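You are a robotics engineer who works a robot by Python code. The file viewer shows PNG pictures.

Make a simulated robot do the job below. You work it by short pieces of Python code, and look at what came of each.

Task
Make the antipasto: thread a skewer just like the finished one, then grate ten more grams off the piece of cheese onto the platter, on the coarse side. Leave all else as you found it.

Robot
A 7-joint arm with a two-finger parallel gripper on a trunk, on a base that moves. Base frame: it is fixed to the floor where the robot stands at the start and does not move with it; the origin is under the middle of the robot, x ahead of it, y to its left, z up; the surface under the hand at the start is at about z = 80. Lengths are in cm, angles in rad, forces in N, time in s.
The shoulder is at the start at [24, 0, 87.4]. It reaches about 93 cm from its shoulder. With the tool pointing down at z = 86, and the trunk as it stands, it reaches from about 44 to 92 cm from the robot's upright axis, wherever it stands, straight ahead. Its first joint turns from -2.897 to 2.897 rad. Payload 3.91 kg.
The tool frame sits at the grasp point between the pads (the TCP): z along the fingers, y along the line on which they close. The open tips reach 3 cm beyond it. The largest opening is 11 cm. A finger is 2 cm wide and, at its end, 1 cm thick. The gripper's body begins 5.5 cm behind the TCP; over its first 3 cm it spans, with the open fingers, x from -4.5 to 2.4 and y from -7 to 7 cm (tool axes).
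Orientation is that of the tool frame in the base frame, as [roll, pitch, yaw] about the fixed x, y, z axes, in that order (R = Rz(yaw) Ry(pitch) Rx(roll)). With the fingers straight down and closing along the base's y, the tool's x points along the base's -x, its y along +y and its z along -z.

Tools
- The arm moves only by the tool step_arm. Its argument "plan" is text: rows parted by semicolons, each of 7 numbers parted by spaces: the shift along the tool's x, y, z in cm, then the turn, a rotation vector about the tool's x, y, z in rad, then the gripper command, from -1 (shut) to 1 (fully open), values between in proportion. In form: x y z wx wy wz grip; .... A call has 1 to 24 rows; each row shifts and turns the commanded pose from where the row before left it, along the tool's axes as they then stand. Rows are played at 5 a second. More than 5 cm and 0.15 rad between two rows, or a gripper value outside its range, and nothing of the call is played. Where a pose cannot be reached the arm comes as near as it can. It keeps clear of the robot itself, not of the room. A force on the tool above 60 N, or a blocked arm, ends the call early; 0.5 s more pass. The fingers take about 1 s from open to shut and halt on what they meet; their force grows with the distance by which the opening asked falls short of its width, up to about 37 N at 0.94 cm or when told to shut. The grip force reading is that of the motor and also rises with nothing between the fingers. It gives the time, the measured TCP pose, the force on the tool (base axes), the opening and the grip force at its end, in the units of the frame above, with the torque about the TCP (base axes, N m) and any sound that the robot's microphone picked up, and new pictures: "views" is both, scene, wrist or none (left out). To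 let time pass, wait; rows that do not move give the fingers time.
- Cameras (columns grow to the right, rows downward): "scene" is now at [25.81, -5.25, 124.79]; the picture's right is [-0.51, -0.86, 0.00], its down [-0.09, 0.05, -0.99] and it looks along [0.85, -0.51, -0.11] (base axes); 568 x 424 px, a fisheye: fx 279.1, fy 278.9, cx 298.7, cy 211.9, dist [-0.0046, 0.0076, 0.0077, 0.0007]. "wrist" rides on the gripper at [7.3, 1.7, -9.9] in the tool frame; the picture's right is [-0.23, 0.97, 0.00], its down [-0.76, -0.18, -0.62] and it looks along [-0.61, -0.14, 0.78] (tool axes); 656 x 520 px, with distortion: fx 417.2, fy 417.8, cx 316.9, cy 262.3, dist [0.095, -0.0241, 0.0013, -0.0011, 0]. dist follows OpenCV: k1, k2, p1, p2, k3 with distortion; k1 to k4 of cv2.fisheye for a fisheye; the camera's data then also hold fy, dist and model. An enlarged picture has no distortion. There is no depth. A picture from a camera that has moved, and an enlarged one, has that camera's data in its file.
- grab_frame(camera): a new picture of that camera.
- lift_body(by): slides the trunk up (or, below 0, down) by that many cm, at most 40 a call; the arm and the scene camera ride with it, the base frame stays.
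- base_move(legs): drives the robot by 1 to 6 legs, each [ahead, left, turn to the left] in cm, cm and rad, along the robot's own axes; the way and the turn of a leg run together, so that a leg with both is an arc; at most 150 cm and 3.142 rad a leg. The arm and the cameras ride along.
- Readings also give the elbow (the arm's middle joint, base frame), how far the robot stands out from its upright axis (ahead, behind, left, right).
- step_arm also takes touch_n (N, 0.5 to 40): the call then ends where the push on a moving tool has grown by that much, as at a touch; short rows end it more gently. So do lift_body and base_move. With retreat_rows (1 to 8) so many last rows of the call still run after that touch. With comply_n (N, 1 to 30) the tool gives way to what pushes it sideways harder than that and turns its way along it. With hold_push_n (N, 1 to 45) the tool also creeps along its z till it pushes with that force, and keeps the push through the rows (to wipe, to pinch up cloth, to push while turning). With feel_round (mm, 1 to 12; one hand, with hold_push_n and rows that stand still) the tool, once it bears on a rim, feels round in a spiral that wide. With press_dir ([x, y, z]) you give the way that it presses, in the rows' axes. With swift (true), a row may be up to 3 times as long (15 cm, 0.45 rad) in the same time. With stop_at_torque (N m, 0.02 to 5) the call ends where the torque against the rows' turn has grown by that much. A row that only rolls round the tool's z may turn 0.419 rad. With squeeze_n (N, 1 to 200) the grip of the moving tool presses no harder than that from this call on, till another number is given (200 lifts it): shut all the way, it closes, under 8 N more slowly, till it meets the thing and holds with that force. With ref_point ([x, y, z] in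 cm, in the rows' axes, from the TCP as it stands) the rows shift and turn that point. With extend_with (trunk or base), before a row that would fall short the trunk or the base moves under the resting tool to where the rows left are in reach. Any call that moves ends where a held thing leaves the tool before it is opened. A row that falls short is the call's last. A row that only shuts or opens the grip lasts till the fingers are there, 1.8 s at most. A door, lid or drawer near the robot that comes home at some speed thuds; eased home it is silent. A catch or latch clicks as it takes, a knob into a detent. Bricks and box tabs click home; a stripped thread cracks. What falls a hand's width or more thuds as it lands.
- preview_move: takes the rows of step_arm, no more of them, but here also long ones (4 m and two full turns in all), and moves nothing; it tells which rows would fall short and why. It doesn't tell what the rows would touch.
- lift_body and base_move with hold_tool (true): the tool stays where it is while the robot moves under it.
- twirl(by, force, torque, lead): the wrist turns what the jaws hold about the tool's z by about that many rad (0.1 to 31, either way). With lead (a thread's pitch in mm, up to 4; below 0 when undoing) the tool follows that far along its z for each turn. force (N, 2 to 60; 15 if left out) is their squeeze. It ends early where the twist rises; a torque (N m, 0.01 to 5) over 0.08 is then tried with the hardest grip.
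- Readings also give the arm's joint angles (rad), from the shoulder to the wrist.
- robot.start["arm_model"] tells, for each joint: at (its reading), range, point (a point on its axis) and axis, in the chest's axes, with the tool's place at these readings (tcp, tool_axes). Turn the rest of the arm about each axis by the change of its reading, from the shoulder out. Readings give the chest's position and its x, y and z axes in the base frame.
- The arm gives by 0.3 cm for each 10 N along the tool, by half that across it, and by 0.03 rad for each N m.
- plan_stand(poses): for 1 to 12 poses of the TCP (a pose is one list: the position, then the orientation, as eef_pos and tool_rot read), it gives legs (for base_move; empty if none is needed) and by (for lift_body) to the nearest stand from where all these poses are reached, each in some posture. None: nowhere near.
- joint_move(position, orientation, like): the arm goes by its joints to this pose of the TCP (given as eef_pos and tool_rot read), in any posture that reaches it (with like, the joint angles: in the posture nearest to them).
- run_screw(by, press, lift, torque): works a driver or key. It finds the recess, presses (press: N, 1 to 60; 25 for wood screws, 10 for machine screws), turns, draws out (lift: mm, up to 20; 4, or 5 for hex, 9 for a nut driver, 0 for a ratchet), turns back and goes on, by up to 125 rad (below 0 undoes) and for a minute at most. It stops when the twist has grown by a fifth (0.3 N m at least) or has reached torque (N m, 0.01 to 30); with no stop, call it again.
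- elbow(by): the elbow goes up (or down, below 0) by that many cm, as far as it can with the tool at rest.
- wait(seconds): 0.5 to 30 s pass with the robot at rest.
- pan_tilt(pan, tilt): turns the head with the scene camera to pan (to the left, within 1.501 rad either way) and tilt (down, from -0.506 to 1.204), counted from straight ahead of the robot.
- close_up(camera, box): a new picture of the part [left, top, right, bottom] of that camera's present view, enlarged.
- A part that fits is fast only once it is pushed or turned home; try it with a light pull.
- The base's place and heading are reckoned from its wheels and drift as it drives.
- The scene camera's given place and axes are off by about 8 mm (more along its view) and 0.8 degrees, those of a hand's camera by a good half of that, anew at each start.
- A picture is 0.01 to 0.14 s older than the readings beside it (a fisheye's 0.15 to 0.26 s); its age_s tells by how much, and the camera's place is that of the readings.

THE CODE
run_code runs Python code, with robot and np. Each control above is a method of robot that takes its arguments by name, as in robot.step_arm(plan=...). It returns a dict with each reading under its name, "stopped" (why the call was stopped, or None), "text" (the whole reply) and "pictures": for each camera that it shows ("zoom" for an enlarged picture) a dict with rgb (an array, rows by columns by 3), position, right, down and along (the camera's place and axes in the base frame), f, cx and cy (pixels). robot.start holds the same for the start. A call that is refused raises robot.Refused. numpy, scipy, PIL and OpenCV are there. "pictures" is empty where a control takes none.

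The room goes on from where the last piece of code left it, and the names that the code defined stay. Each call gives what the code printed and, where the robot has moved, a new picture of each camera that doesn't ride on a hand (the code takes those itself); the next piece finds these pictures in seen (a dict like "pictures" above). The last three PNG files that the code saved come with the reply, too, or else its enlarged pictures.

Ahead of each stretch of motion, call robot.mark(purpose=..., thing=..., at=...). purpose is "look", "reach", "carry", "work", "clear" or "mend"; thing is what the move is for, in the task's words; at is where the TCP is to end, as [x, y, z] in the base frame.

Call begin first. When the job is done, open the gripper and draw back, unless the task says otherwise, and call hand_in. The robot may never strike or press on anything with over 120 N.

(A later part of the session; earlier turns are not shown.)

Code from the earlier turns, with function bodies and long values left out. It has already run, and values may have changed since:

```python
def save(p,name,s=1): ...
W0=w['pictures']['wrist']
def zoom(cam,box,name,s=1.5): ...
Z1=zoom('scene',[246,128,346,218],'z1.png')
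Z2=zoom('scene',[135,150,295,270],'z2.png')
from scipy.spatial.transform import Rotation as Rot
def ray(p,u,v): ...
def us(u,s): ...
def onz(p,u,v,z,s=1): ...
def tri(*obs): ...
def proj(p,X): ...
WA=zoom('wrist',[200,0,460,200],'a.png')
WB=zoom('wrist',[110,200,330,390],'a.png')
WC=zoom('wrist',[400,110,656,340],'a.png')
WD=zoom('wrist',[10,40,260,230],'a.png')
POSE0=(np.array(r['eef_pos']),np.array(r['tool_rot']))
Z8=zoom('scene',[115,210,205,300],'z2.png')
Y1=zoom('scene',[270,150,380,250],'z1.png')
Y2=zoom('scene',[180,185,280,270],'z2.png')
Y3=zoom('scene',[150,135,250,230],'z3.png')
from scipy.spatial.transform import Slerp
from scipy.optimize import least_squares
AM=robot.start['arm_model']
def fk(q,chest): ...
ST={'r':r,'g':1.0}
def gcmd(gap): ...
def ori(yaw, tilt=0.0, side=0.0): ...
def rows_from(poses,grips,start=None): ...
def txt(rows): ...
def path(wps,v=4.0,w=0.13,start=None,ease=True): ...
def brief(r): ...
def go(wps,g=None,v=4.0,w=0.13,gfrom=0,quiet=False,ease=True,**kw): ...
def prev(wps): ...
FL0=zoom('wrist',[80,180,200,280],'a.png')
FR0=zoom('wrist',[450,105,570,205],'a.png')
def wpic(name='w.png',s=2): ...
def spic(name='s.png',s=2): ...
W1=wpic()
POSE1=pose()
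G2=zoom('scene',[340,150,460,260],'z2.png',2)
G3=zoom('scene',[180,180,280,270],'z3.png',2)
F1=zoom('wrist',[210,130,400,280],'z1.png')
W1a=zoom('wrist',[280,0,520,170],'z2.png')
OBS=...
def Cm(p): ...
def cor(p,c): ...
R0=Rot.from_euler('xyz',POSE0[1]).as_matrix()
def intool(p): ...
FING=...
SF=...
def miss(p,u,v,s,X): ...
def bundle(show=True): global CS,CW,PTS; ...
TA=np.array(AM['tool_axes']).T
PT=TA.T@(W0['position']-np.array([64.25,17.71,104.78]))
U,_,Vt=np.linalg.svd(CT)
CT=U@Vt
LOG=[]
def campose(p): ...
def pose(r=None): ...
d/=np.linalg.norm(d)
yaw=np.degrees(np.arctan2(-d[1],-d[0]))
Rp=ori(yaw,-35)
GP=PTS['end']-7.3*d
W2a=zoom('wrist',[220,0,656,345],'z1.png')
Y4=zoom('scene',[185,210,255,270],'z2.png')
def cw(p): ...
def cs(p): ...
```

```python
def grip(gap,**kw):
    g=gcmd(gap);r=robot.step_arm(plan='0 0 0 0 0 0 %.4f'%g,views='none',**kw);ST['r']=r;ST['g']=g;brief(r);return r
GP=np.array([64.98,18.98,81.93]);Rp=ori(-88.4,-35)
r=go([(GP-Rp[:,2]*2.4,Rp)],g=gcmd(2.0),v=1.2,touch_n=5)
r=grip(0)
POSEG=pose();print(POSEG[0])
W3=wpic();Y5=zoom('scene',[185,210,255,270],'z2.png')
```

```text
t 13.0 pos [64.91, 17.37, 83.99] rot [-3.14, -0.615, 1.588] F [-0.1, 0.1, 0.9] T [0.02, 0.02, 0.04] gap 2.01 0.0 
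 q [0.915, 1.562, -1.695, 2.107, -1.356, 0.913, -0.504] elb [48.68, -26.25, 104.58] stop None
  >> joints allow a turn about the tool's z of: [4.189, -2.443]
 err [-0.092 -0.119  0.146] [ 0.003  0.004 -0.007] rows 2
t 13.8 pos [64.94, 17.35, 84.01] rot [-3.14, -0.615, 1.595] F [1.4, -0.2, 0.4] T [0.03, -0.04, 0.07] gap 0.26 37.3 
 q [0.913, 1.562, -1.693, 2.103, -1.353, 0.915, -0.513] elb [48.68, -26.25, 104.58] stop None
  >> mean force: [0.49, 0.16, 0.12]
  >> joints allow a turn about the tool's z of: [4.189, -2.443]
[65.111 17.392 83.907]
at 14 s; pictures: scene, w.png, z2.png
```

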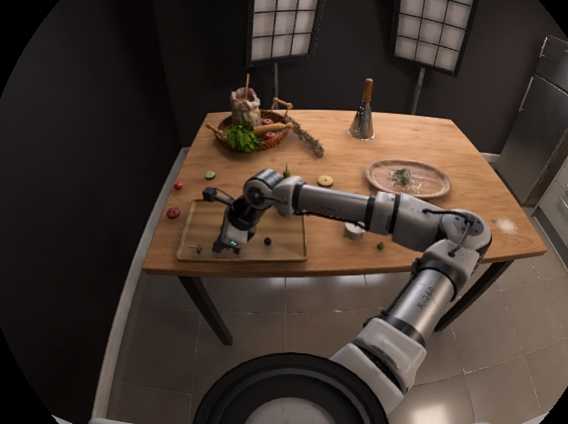

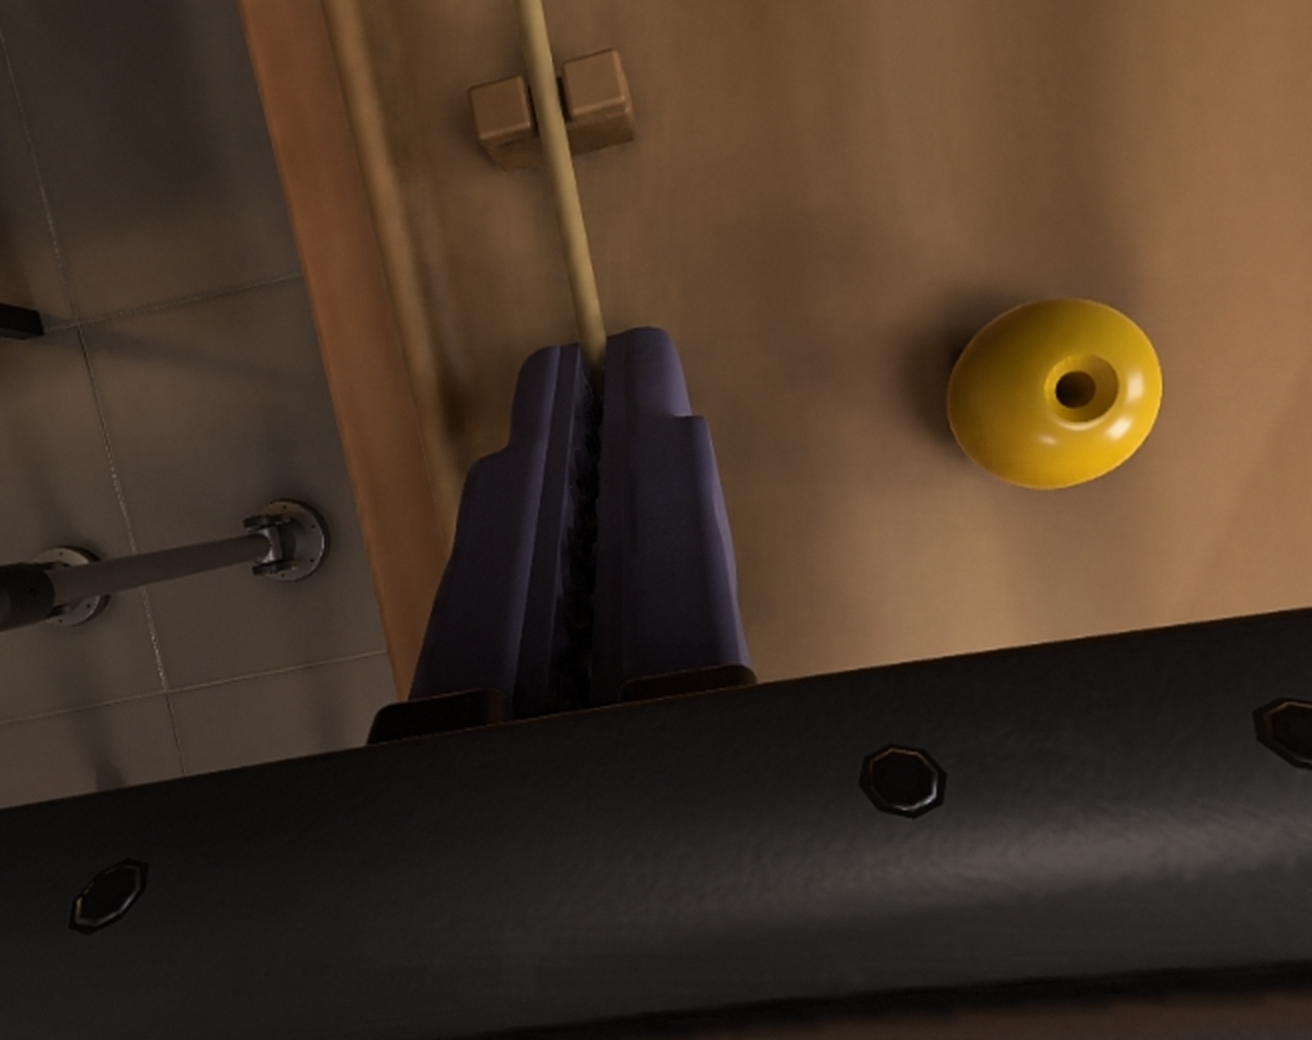

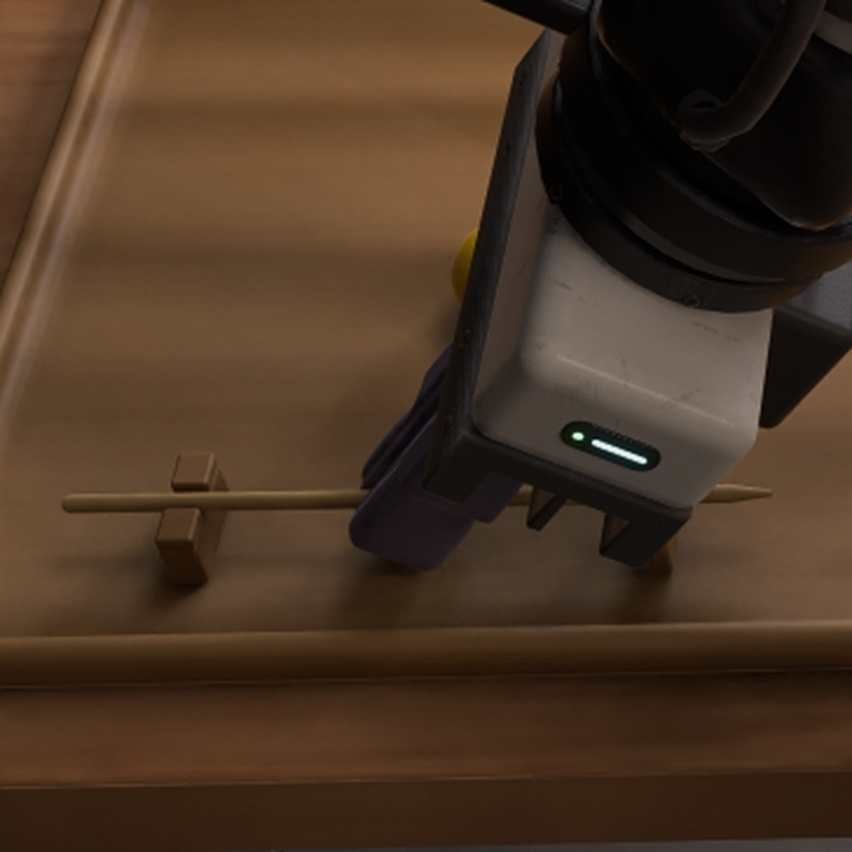

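```python
for a,b,c in LOG: print(a-c,b-c)
def pose(r=None):
    r=r or ST['r']
    if '_pose2' not in r:
        p=robot.grab_frame(camera='wrist')['pictures']['wrist'];pc,Rc=campose(p)
        pe=np.array(r['eef_pos']);Re=Rot.from_euler('xyz',r['tool_rot']).as_matrix()
        pf,Rf,_=fk(r['joint angles'],np.array(r['chest position']))
        LOG.append((pc,pe,pf))
        r['_pose2']=((pc+pe)/2,Rot.from_matrix([Rc,Re]).mean().as_matrix())
    return r['_pose2']
for i in range(3):
    g=robot.grab_frame(camera='wrist');print(g['pictures']['wrist']['position'],g.get('eef_pos'))
P,Rm=pose();E=Rm.T@(np.array([64.8,26.28,81.95])-P);TP=Rm.T@(np.array([65.22,11.0,81.92])-P);print(E,TP,np.degrees(np.arctan2((E-TP)[2],(E-TP)[0])))
H=np.array([71.8,-16.0,83.0])
for yw in (10,25,40):
    Rh=ori(yw,55);hd=np.array([np.cos(np.radians(yw)),np.sin(np.radians(yw)),0])
    prev([(P+[0,0,6],Rm),([60,-2,96],Slerp([0,1],Rot.from_matrix([Rm,Rh]))(0.55).as_matrix()),(H-6*hd+[0,0,2]-Rh@E,Rh),(H+[0,0,-2.8]-Rh@E,Rh)])
```

```text
[ 0.1    0.029 -0.019] [ 0.017 -0.066  0.015]
[ 0.106 -0.019  0.029] [ 0.117 -0.038 -0.053]
[0.211 0.091 0.168] [ 0.195 -0.024  0.116]
[ 0.279 -0.026 -0.033] [ 0.108 -0.067  0.07 ]
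[66.81 17.76 96.2 ] None
[66.81 17.76 96.2 ] None
[66.81 17.76 96.2 ] None
[6.127 0.004 6.776] [-6.384  0.034 -2.006] 35.06952953617482
every row is in reach
would fall short: row 3, 4 (row 3: joint 7 at its end (1 is at the shoulder); short by 2.3 cm and 0.14 rad; another posture of the arm reaches the last pose; with extend_with the robot looks for a place from which the rows are in reach)
would fall short: row 3, 4 (row 3: joint 7 at its end (1 is at the shoulder); short by 6.9 cm and 0.384 rad; another posture of the arm reaches the last pose; with extend_with the robot looks for a place from which the rows are in reach)
at 14 s; pictures: scene
```

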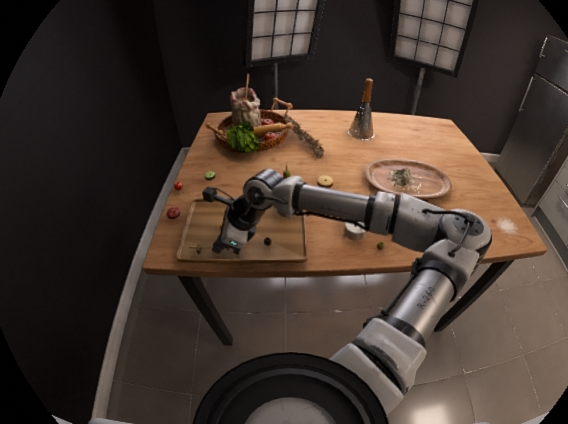

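```python
yw=6;Rh=ori(yw,55);hd=np.array([np.cos(np.radians(yw)),np.sin(np.radians(yw)),0])
def mid(Ra,Rb,t): return Slerp([0,1],Rot.from_matrix([Ra,Rb]))(t).as_matrix()
robot.mark(purpose='carry',thing='skewer',at=list(H+[0,0,-2.6]-Rh@E))
r=go([(P+[0,0,5],Rm),([62,0,96],mid(Rm,Rh,0.55)),(H-7*hd+[0,0,2]-Rh@E,Rh)])
W4=wpic();Y6=zoom('scene',[290,170,400,270],'z2.png')
```

```text
t 17.0 pos [62.01, -7.42, 95.66] rot [2.84, 0.607, 2.718] F [-0.4, 0.4, 0.9] T [0.02, -0.02, 0.01] gap 0.26 36.9 
 q [1.639, 1.799, -1.386, 2.56, -1.854, 1.072, -1.714] elb [25.17, -35.09, 114.23] stop None
  >> out of reach, approached as far as the arm can: row 14 (row 14: joint 4 at its end (1 is at the shoulder); short by 0.7 cm and 0.052 rad)
  >> joints allow a turn about the tool's z of: [5.061, -1.047]
 err [-0.833  9.544  1.774] [ 0.268  0.312 -0.307] rows 18
at 17 s; pictures: scene, w.png, z2.png
```

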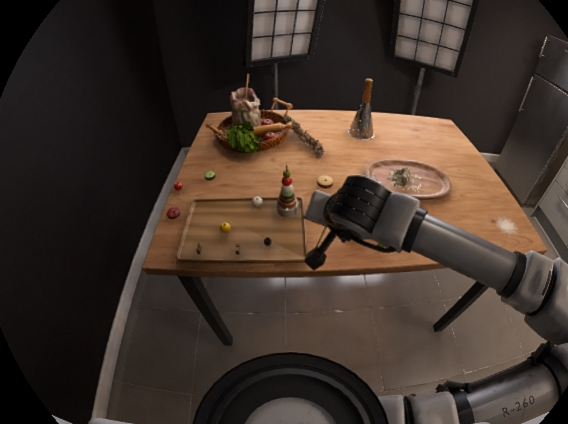

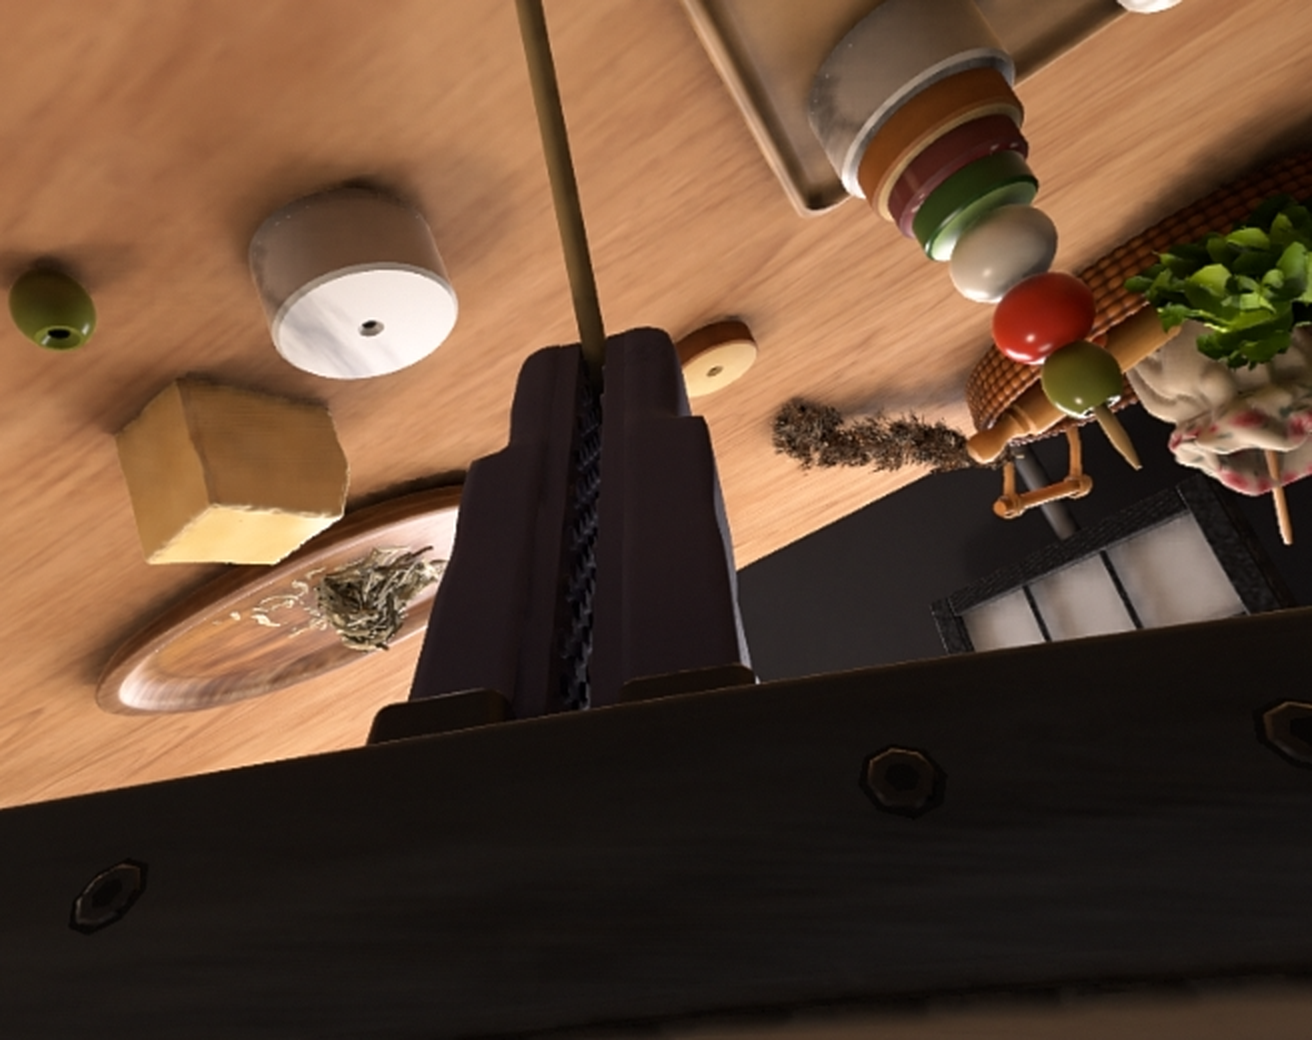

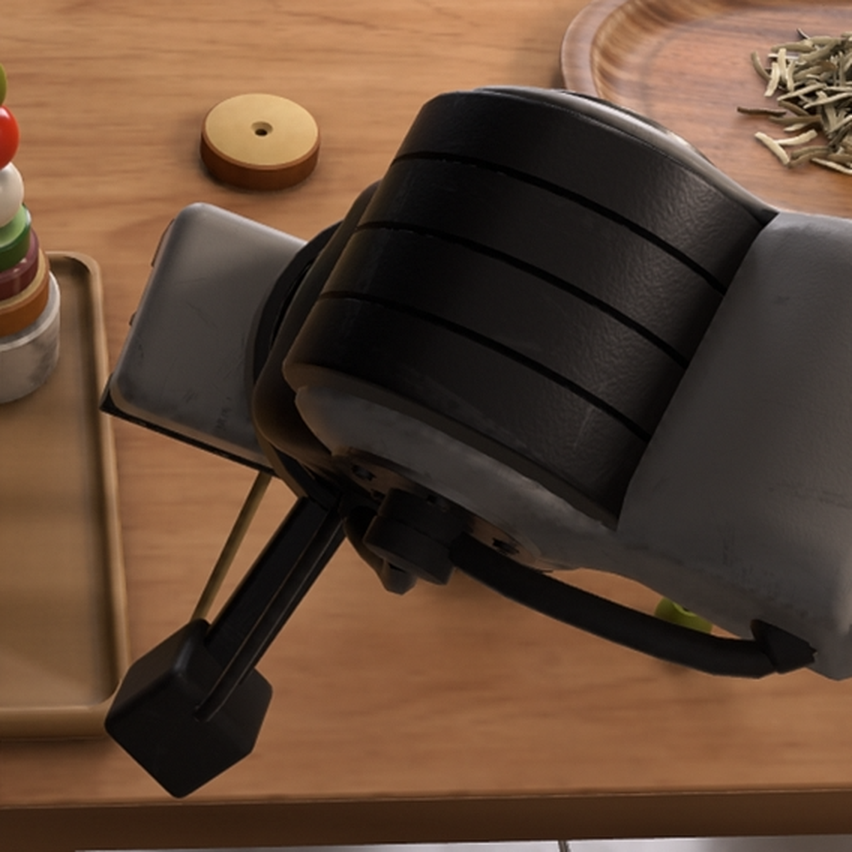

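```python
W4a=zoom('wrist',[0,80,240,290],'z1.png');W4b=zoom('wrist',[330,60,590,250],'z2.png');W4c=zoom('wrist',[45,180,195,295],'z3.png')
```

```text
at 17 s; pictures: z1.png, z2.png, z3.png
```

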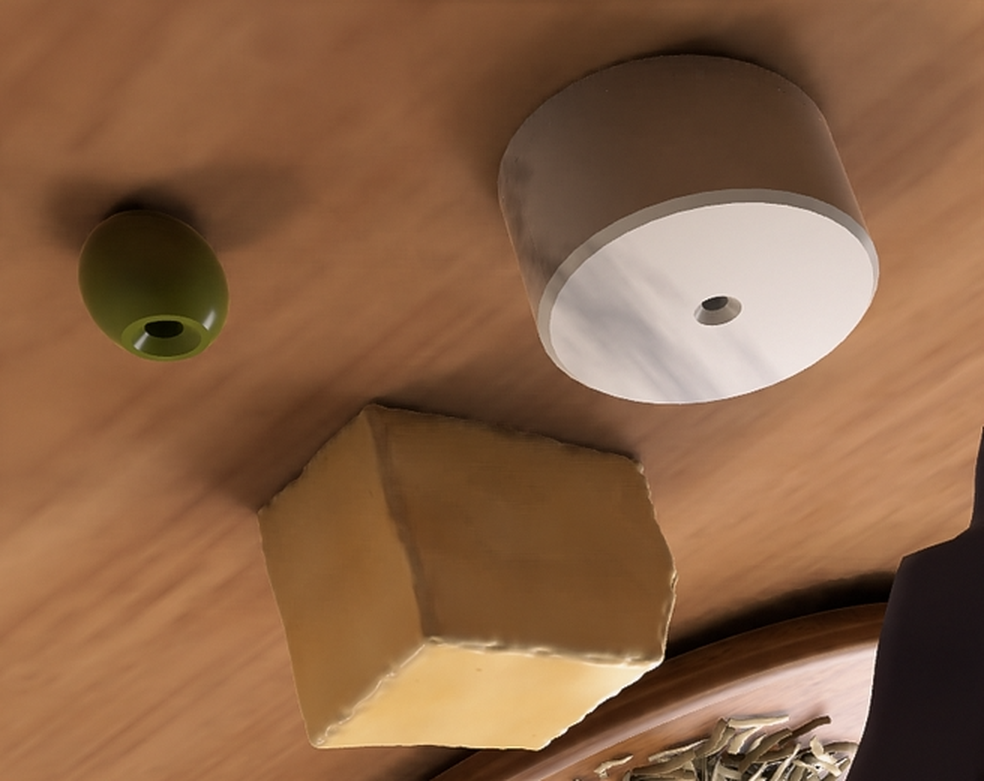

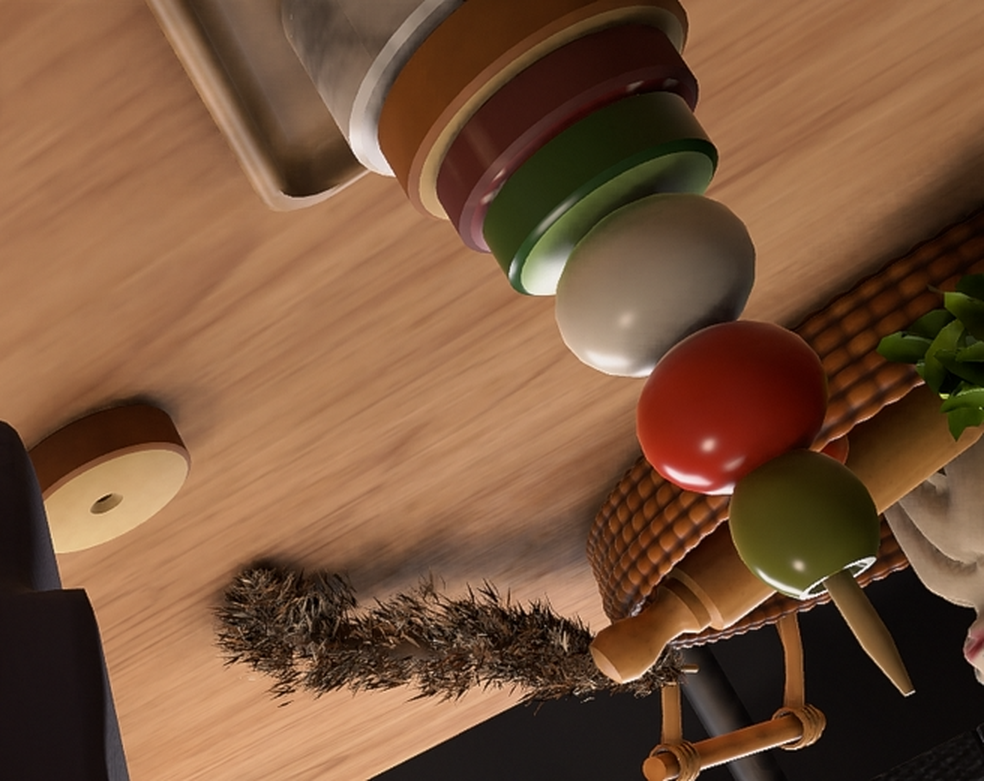

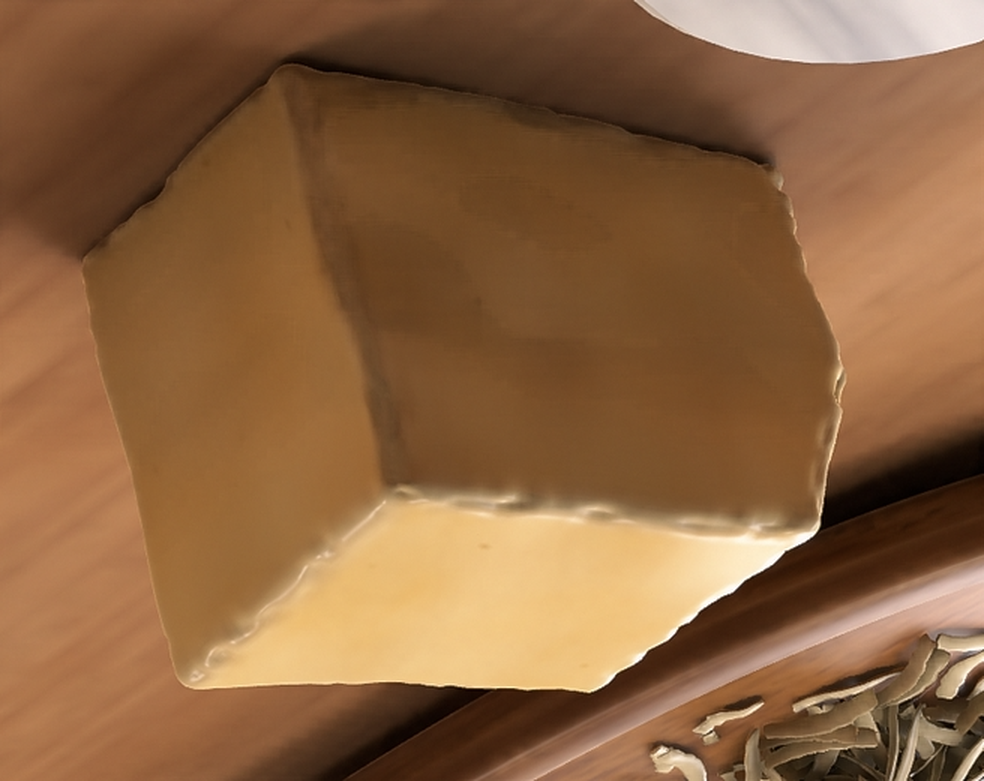

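```python
OBS['hold']=[('w',W4a,717.5,310,1.5),('s',Y1,652,613,1.5),('s',G2,132,735,2)]
OBS['olive'].append(('w',W4a,167,338,1.5));OBS['bread'].append(('w',W4b,106,503,1.5));OBS['mtom'].append(('w',W4b,732,407,1.5));OBS['mtip'].append(('w',W4b,909,693,1.5))
OBS['chA']=[('w',W4c,288,65,1.5),('s',Z8,452,455,1.5),('s',G2,358,794,2)]   # near-left bottom
OBS['chB']=[('w',W4c,84,260,1.5),('s',Z8,568,376,1.5),('s',G2,477,782,2)]   # near-right bottom
OBS['chC']=[('w',W4c,394,492,1.5),('s',Z8,403,319,1.5),('s',G2,396,688,2)]  # near-left top
OBS['chD']=[('w',W4c,184,686,1.5),('s',Z8,526,241,1.5)]  # near-right top
OBS['chE']=[('w',W4c,817,530,1.5),('s',Z8,287,269,1.5)]  # far-left top
OBS['chF']=[('w',W4c,595,691,1.5),('s',Z8,415,199,1.5)]  # far-right top
OBS['chG']=[('w',W4c,776,169,1.5),('s',Z8,317,392,1.5),('s',G2,290,661,2)]  # far-left bottom
def camray(p,u,v,s):
    o,d=ray(p,us(u,s),us(v,s));return Cm(p).T@d
def vkey(k,p): return (k,)+tuple(np.round(p['position'],2))
def bundle(show=None):
    global CW,CS,PTS,VC
    names=list(OBS);views=sorted({vkey(o[0],o[1]) for n in names for o in OBS[n]})
    ob=[(i,views.index(vkey(k,p)),0 if k=='w' else 1,np.array(p['position']),Cm(p),camray(p,u,v,s)) for i,n in enumerate(names) for k,p,u,v,s in OBS[n]]
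    I,V,K,O,C,D=[np.array(a) for a in zip(*ob)]
    fd=np.array([camray(p,u,v,1.5) for p,u,v,*_ in FING]);fs=np.array([f[3:] for f in FING])
    nP=3*len(names);tc=-CT.T@PT
    x0=np.r_[CW,CS,1,0.05,3,np.concatenate([tri(*[(cor(o[1],CW if o[0]=='w' else CS),)+o[2:] for o in OBS[n]])[0] for n in names]),np.zeros(6*len(views))]
    vs=np.array([[.07]*3+[.002]*3 if v[0]=='w' else [.05]*3+[.0015]*3 for v in views])
    def tot(x):
        vv=x[15+nP:].reshape(-1,6).copy()
        isw=np.array([v[0]=='w' for v in views]);vv[isw,:3]-=np.cross(vv[isw,3:],tc)
        return vv+x[:12].reshape(2,6)[(~isw).astype(int)]
    def errs(x):
        c=tot(x)[V];X=x[15:15+nP].reshape(-1,3)[I]
        e=np.einsum('nji,nj->ni',C,X-O)-c[:,:3];d=Rot.from_rotvec(c[:,3:]).apply(D)
        return e-d*(e*d).sum(1)[:,None]
    sg=np.array([(0.025 if k==0 else 0.04)*(3 if names[i].startswith('ch') else 1) for i,k in zip(I,K)])
    def res(x):
        xw,e,zt=x[12:15];out=[x[:3]/0.4,x[3:6]/0.006,x[6:9]/0.7,x[9:12]/0.01,[(xw-1)/0.1,(e-0.05)/0.05,(zt-3)/0.03],x[15+nP:]/vs.ravel(),(errs(x)/sg[:,None]).ravel()]
        X=np.c_[fs[:,0]*xw,fs[:,1]*(fs[:,2]/2+e),np.full(len(fs),zt)];ee=(X-PT)@CT-x[:3];d=Rot.from_rotvec(x[3:6]).apply(fd)
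        out.append((ee-d*(ee*d).sum(1)[:,None]).ravel()/0.015)
        return np.concatenate(out)
    so=least_squares(res,x0);x=so.x;sd=np.sqrt(np.diag(np.linalg.inv(so.jac.T@so.jac)))
    CW,CS=x[:6],x[6:12];PTS={n:x[15+3*i:18+3*i] for i,n in enumerate(names)};VC=dict(zip(views,tot(x)))
    print('cost',round(so.cost,1),'CW',CW,sd[:6],'\nCS',CS,sd[6:12],x[12:15]);en=np.linalg.norm(errs(x),axis=1)
    for i,n in enumerate(names):
        if show is None or n in show: print(n,PTS[n],sd[15+3*i:18+3*i],en[I==i].round(2))
bundle()
```

```text
cost 15.4 CW [ 0.333  0.04   0.772 -0.004  0.006  0.001] [0.039 0.045 0.044 0.003 0.003 0.001] 
CS [ 0.251  0.501 -0.439 -0.001  0.012 -0.012] [0.156 0.208 0.107 0.003 0.003 0.002] [0.963 0.082 2.998]
yel [71.588 17.877 82.987] [0.06  0.05  0.106] [0.02 0.01 0.01 0.01 0.01]
rAn [64.109 23.633 82.158] [0.048 0.058 0.095] [0.01 0.01 0.03 0.01 0.  ]
rAf [65.614 23.697 82.144] [0.049 0.059 0.097] [0.02 0.02 0.03 0.03 0.  ]
rBn [64.457 13.641 82.15 ] [0.046 0.045 0.089] [0.02 0.01 0.04 0.02 0.01]
rBf [65.954 13.682 82.16 ] [0.058 0.048 0.1  ] [0.   0.02 0.01]
tip [65.228 11.055 82.011] [0.058 0.048 0.098] [0.01 0.03 0.03]
end [64.749 26.311 81.961] [0.061 0.067 0.118] [0.02 0.03 0.04]
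mozz [81.257 10.292 83.054] [0.102 0.06  0.118] [0.   0.01 0.  ]
cuc [94.616 27.723 81.192] [0.285 0.125 0.247] [0.   0.01 0.  ]
black [67.432  6.45  82.672] [0.063 0.051 0.096] [0.01 0.03 0.02]
mtom [79.243  1.838 91.069] [0.082 0.057 0.085] [0.02 0.02 0.01 0.01]
moli [79.249  1.821 94.266] [0.092 0.062 0.089] [0.01 0.02 0.  ]
mtip [79.295  1.816 96.315] [0.128 0.059 0.085] [0.01 0.01 0.01]
bread [91.679 -9.537 81.334] [0.273 0.093 0.193] [0.01 0.02 0.01]
salami [77.702 35.271 81.047] [0.311 0.219 0.283] [0.01 0.01]
olive [ 66.566 -21.954  81.994] [0.133 0.113 0.148] [0.01 0.01 0.  ]
hold [ 72.075 -16.031  82.925] [0.176 0.103 0.166] [0.   0.01 0.01]
chA [ 72.172 -23.983  80.008] [0.254 0.193 0.248] [0.01 0.05 0.07]
chB [ 72.842 -28.163  79.884] [0.238 0.205 0.23 ] [0.01 0.05 0.06]
chC [ 72.117 -23.971  85.234] [0.231 0.179 0.193] [0.02 0.04 0.01]
chD [ 72.86  -28.147  85.26 ] [0.262 0.241 0.201] [0. 0.]
chE [ 77.277 -23.172  85.214] [0.355 0.234 0.23 ] [0. 0.]
chF [ 77.78  -27.326  85.205] [0.324 0.249 0.214] [0. 0.]
chG [ 78.234 -22.931  80.059] [0.317 0.196 0.263] [0.03 0.01 0.07]
at 17 s; pictures: none, as the robot has not moved
```

```python
def prevp(wps,**kw):
    ps=path(wps,**kw);k=max(1,int(np.ceil(len(ps)/24)));ps=ps[::-1][::k][::-1]
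    r=robot.preview_move(plan=txt(rows_from(ps,[ST['g']]*len(ps))));return r['text']
_go=go
def go(wps,**kw):
    t=prevp(wps,**{k:kw[k] for k in ('v','w') if k in kw})
    if 'every row' not in t: raise RuntimeError(t)
    return _go(wps,**kw)
def camat(P,Rm):
    q=dict(W0);q['position']=P+Rm@PT;q['right'],q['down'],q['along']=(Rm@CT).T;return cw(q)
H=PTS['hold'].copy()
for yw in (-10,0,8):
  Rh=ori(yw,55);hd=np.array([np.cos(np.radians(yw)),np.sin(np.radians(yw)),0])
  for b in (3,4,5):
    Pn=H-b*hd+[0,0,1.0]-Rh@E
    print(yw,b,proj(camat(Pn,Rh),H),prevp([(Pn,Rh)]))
```

```text
-10 3 [272.682 -18.762] every row is in reach
-10 4 [278.488  -3.62 ] every row is in reach
-10 5 [283.624   9.767] would fall short: row 2 (row 2: joint 4 at its end (1 is at the shoulder); short by 1.8 cm and 0.087 rad; another posture of the arm reaches the last pose; with extend_with the robot looks for a place from which the rows are in reach)
0 3 [272.682 -18.762] every row is in reach
0 4 [278.488  -3.62 ] every row is in reach
0 5 [283.624   9.767] every row is in reach
8 3 [272.682 -18.762] every row is in reach
8 4 [278.488  -3.62 ] every row is in reach
8 5 [283.624   9.767] every row is in reach
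at 17 s; pictures: scene
```

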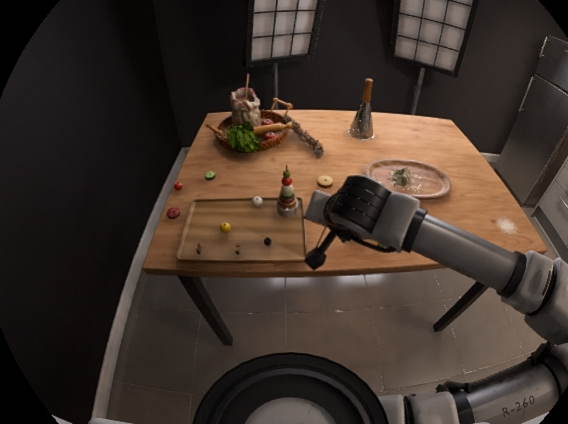

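```python
yw=8;Rh=ori(yw,55);hd=np.array([np.cos(np.radians(yw)),np.sin(np.radians(yw)),0])
r=go([(H-5.3*hd+[0,0,1.0]-Rh@E,Rh)],v=3.5,w=0.11)
W5=wpic();W5a=zoom('wrist',[205,0,365,125],'z1.png');Y6=zoom('scene',[310,190,400,280],'z2.png');POSE5=pose()
```

```text
t 18.6 pos [64.78, -17.28, 92.49] rot [3.135, 0.966, -3.01] F [-0.3, -0.4, 0.7] T [0.01, 0.04, 0.01] gap 0.26 37.0 
 q [1.901, 1.682, -1.651, 2.447, -2.168, 0.595, -2.379] elb [15.87, -35.22, 109.03] stop None
  >> joints allow a turn about the tool's z of: [6.283, -0.873]
 err [-0.006 -0.215 -0.314] [ 0.004 -0.004 -0.002] rows 6
at 19 s; pictures: scene, w.png, z1.png, z2.png
```

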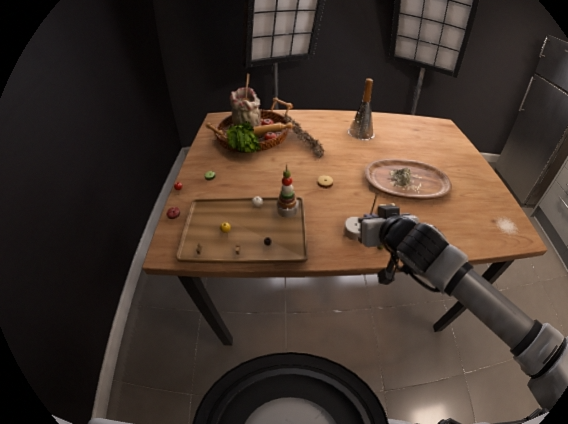

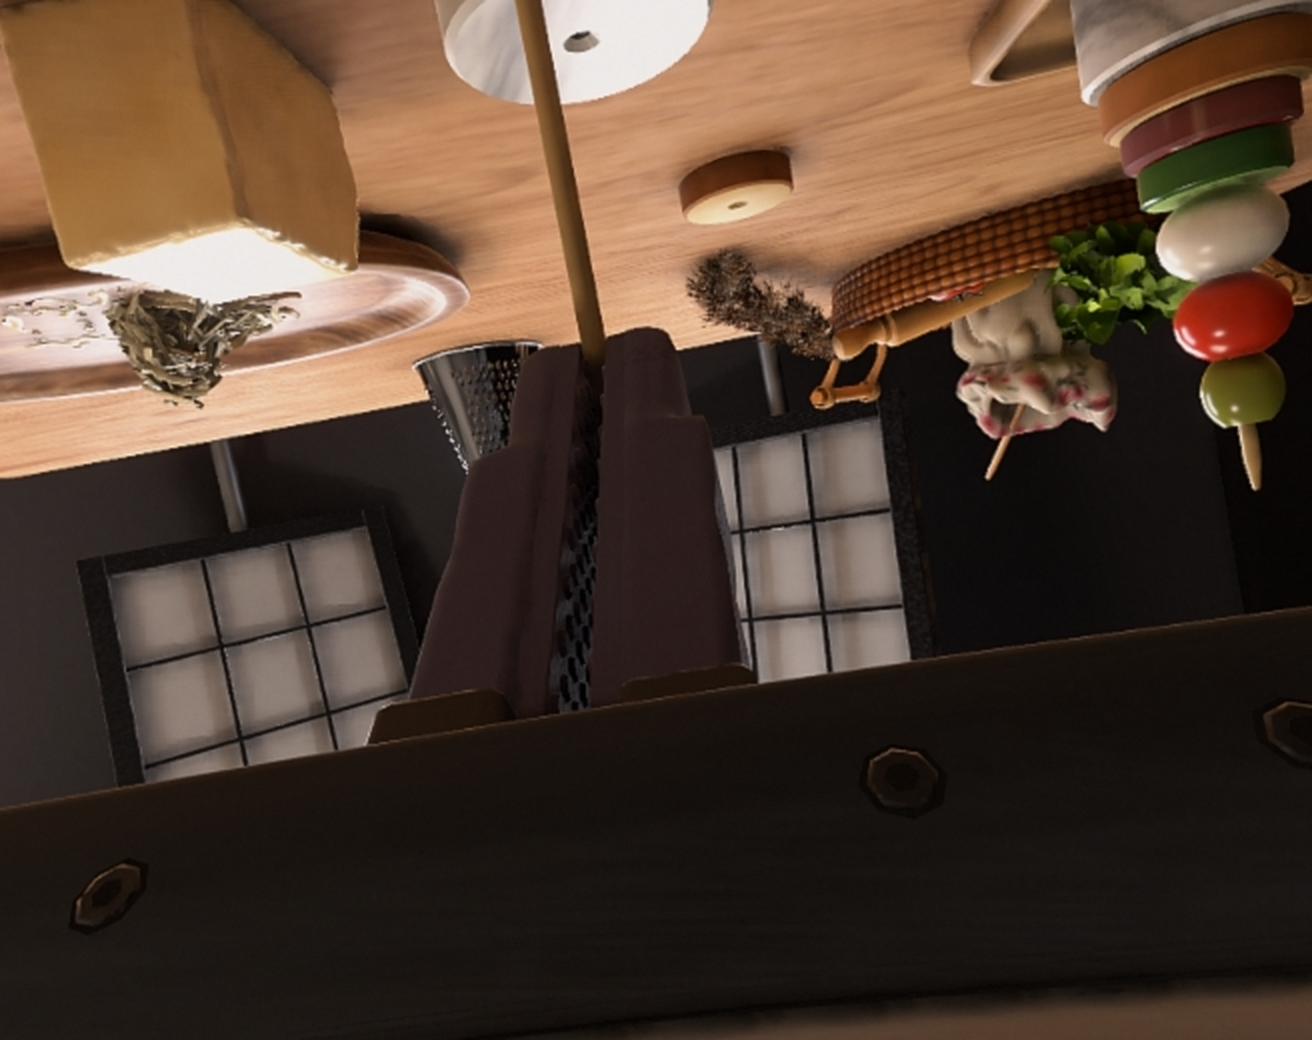

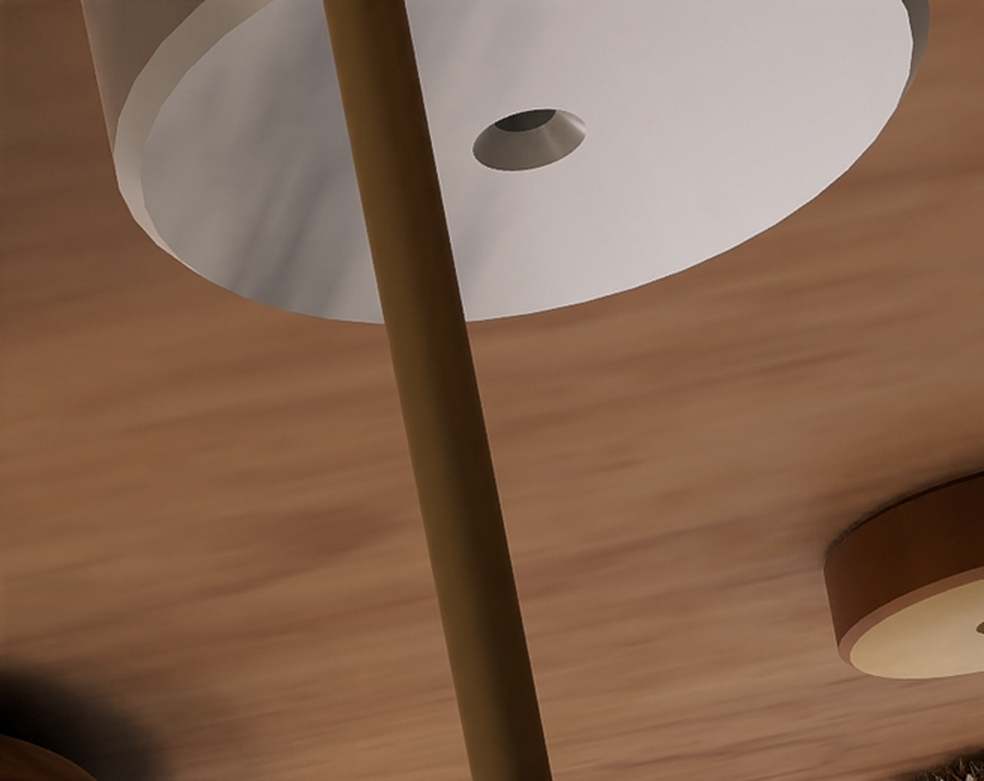

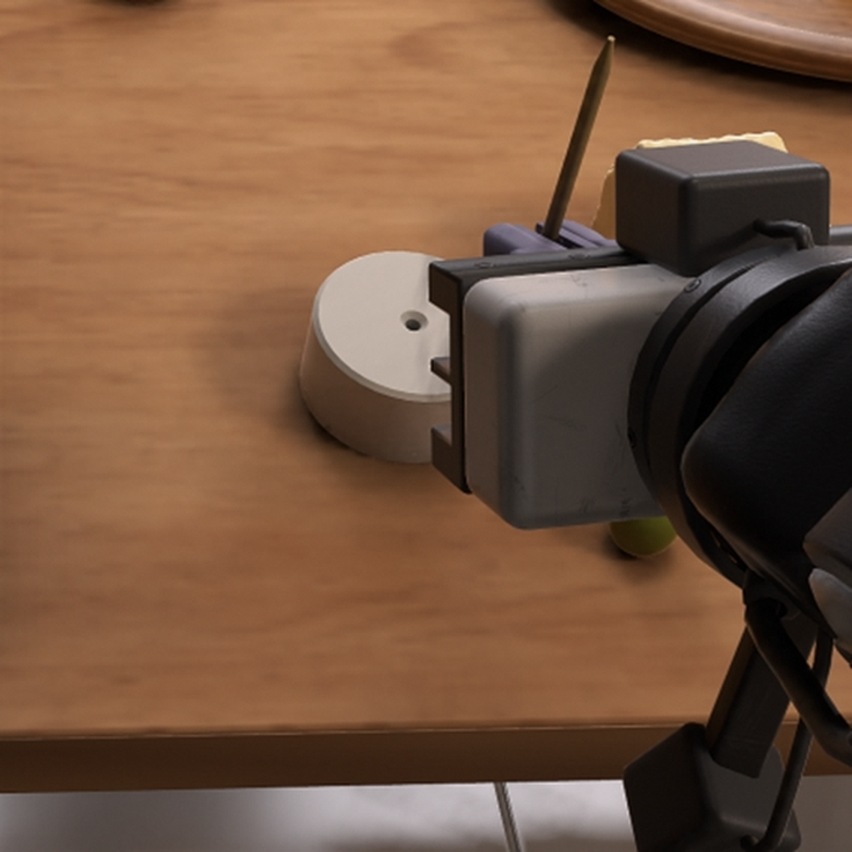

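```python
OBS['hold']+= [('w',W5a,529.5,140,1.5),('s',Y6,414,321,1.5)]
OBS['mtip'].append(('w',W5,1256,489,2));OBS['mtom'].append(('w',W5,1233,316,2));OBS['bread'].append(('w',W5,738,204,2))
bundle(['hold','bread','mtip','mtom'])
P,Rm=POSE5
def tplane(p,u,v,s,ax,val):
    o,d=ray(cw(intool(p)),us(u,s),us(v,s));return o+d*(val-o[ax])/d[ax]
for u,v in ((364.5,0),(425,322),(512,780)): print(tplane(W5a,u,v,1.5,1,0))
for t in (0.0,0.1,0.2,0.3): print(E+(TP-E)*t,(proj(cw(intool(W5a)),E+(TP-E)*t)+.5)*1.5-.5)
print('tip scene',(proj(cor(Y6,VC[vkey('s',Y6)]),P+Rm@TP)+.5)*1.5-.5)
print('hole direct',onz(cw(W5a),529.5,140,82.95,1.5),'end',P+Rm@E)
print('hole dia',np.linalg.norm(onz(cw(W5a),473,151,82.95,1.5)-onz(cw(W5a),586,129,82.95,1.5)))
```

```text
cost 16.9 CW [ 0.346  0.036  0.768 -0.005  0.005  0.001] [0.035 0.044 0.041 0.003 0.002 0.001] 
CS [ 0.207  0.507 -0.445 -0.001  0.013 -0.012] [0.147 0.191 0.095 0.003 0.002 0.002] [0.963 0.083 2.996]
mtom [79.233  1.834 91.083] [0.068 0.052 0.07 ] [0.02 0.02 0.01 0.01 0.01]
mtip [79.307  1.815 96.323] [0.087 0.054 0.069] [0.02 0.01 0.   0.  ]
bread [91.805 -9.572 81.273] [0.165 0.071 0.125] [0.02 0.02 0.02 0.01]
hold [ 72.014 -16.017  83.018] [0.115 0.056 0.09 ] [0.02 0.01 0.02 0.02 0.  ]
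[ 5.243 -0.     5.985]
[3.935 0.    5.019]
[2.046 0.    3.666]
[6.127 0.004 6.776] [ 326.873 -221.46 ]
[4.876 0.007 5.898] [385.901  84.022]
[3.625 0.01  5.02 ] [444.212 385.792]
[2.374 0.013 4.141] [501.819 683.916]
tip scene [607.382  31.104]
hole direct [ 72.231 -16.026  82.95 ] end [ 66.861 -16.951  83.621]
hole dia 0.817482451669442
at 19 s; pictures: none, as the robot has not moved
```

```python
H=np.array([72.06,-16.02,83.0]);E=E+[0,-0.02,0]
r=go([(H+[0,0,0.55]-Rh@E,Rh)],v=2.0)
W6a=zoom('wrist',[170,0,400,180],'z1.png');Y7=zoom('scene',[310,170,400,260],'z2.png');POSE6=pose();W6=wpic()
P,Rm=POSE6;print(P+Rm@E)
```

```text
t 19.8 pos [70.15, -16.25, 92.71] rot [-3.137, 0.953, -3.0] F [0.0, 0.5, 0.2] T [0.0, 0.01, 0.02] gap 0.26 36.8 
 q [1.716, 1.67, -1.639, 2.325, -2.187, 0.66, -2.325] elb [22.3, -35.97, 108.49] stop None
  >> joints allow a turn about the tool's z of: [6.283, -0.873]
 err [ 0.22  -0.014  0.302] [-0.004  0.006 -0.003] rows 4
[ 72.228 -16.073  83.84 ]
at 20 s; pictures: scene, z1.png, z2.png, w.png
```

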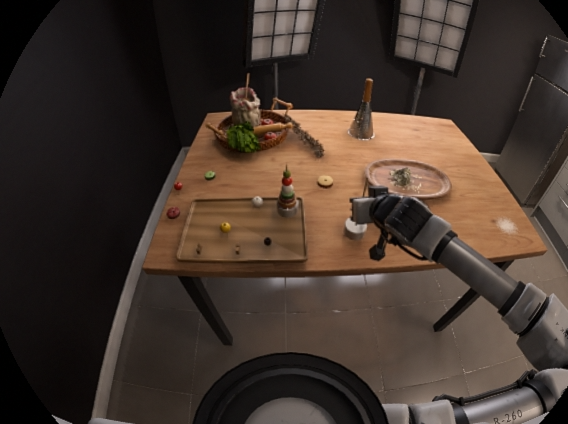

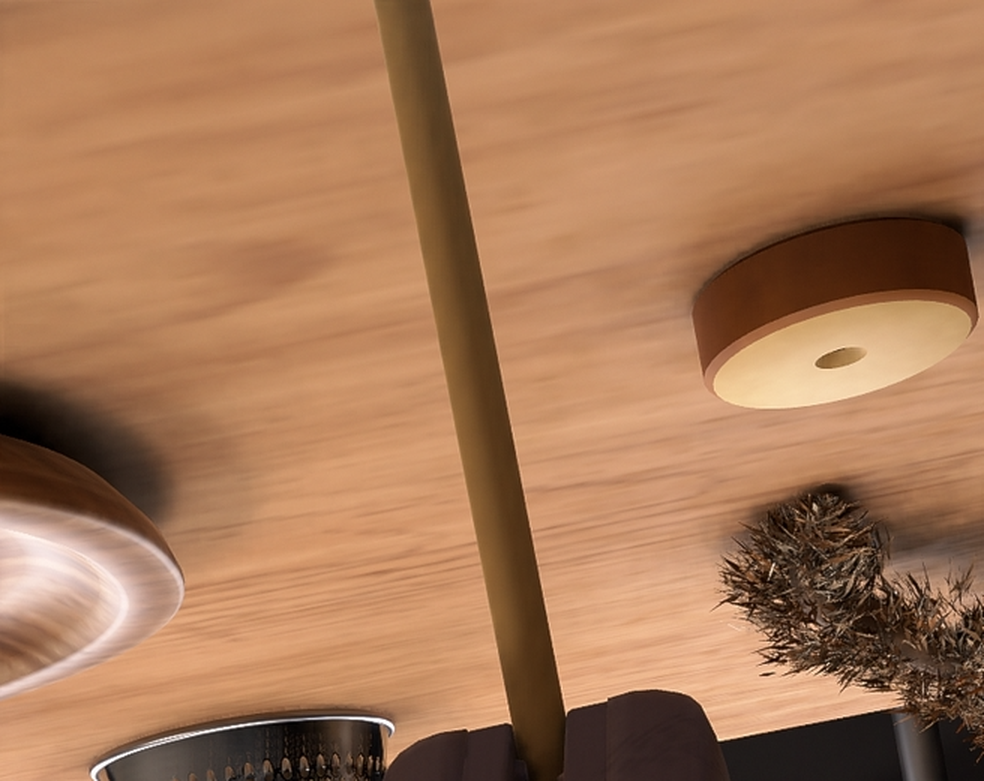

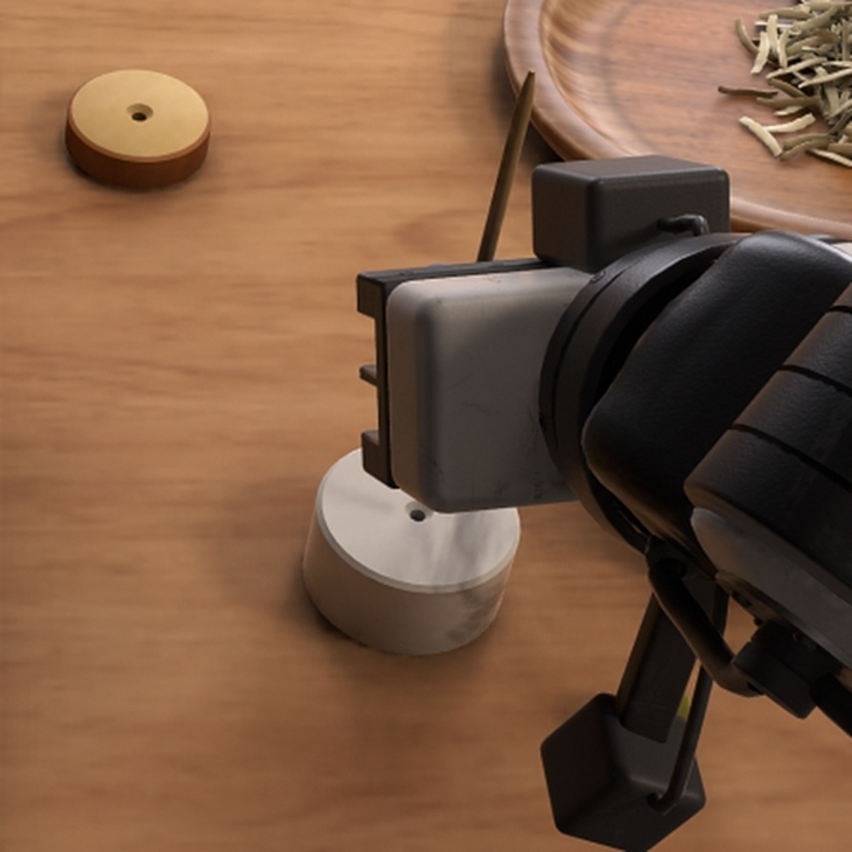

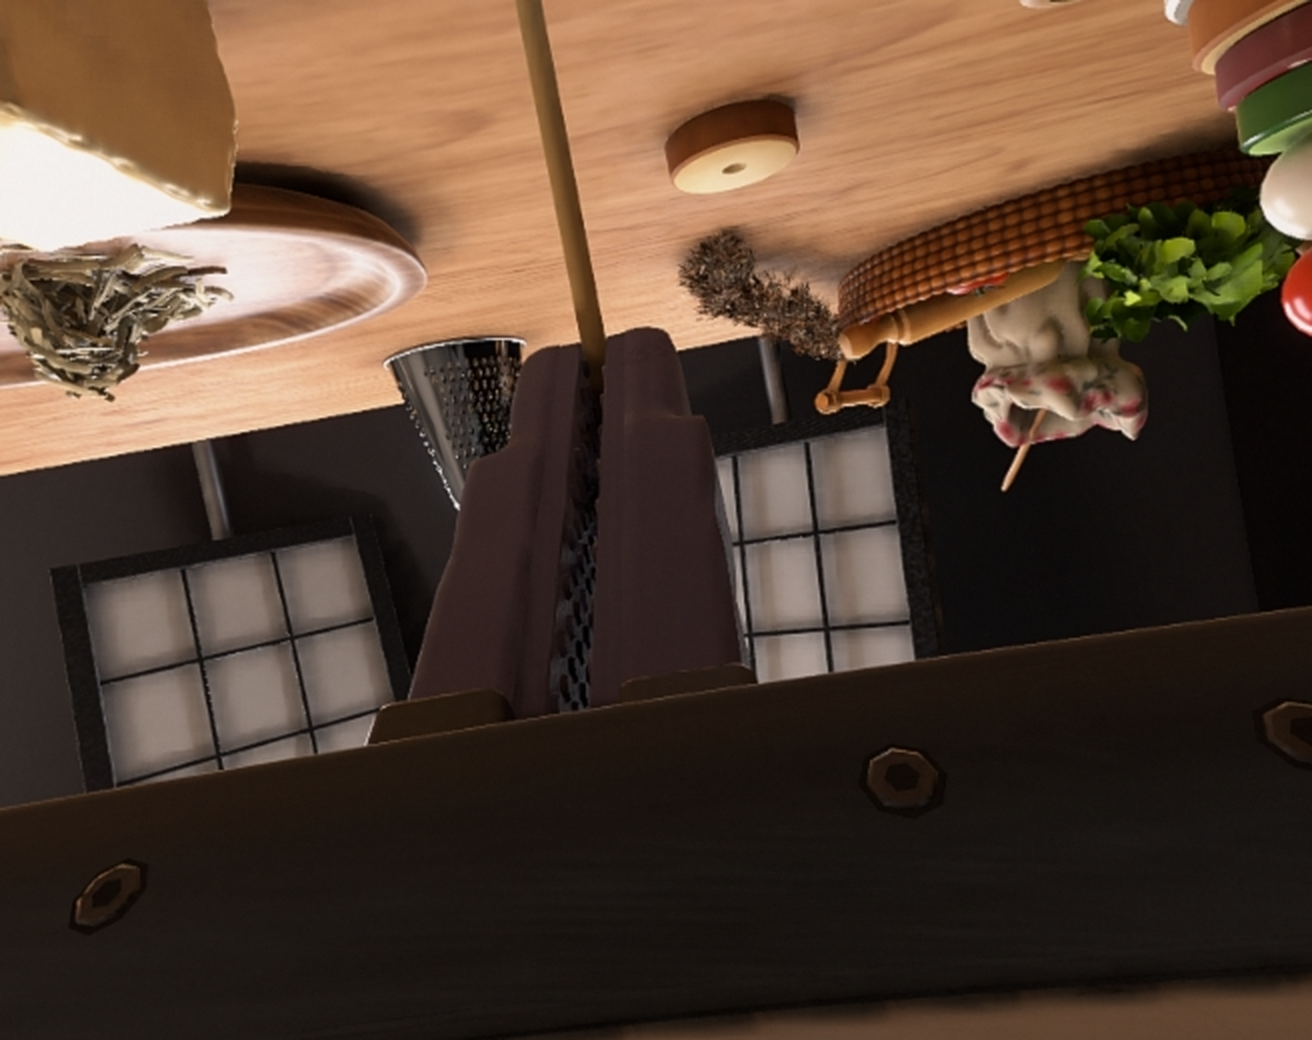

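```python
c7=cor(Y7,VC[vkey('s',Y6)])
print('tip',(proj(c7,P+Rm@TP)+.5)*1.5-.5,'hole',(proj(c7,PTS['hold'])+.5)*1.5-.5,'end',(proj(c7,P+Rm@E)+.5)*1.5-.5)
for a,b,c in LOG[-5:]: print(c,a-c,b-c)
print((proj(cw(W6a),PTS['bread'])+.5)*1.5-.5,(proj(cw(W5),PTS['bread'])+.5)*2-.5)
print(ST['r']['chest position'])
```

```text
tip [527.678  56.843] hole [418.759 511.702] end [424.493 486.835]
[64.832 17.417 83.94 ] [ 0.279 -0.026 -0.033] [ 0.108 -0.067  0.07 ]
[64.832 17.417 83.94 ] [ 0.279 -0.026 -0.033] [ 0.108 -0.067  0.07 ]
[61.9   -7.342 95.724] [ 0.05  -0.046 -0.025] [ 0.11  -0.078 -0.064]
[ 64.683 -17.325  92.491] [0.147 0.064 0.051] [ 0.097  0.045 -0.001]
[ 70.164 -16.326  92.61 ] [ 0.208 -0.026  0.196] [-0.014  0.076  0.1  ]
[847.42  340.274] [738.06  204.067]
[13.89, -0.03, 105.31]
at 20 s; pictures: none, as the robot has not moved
```

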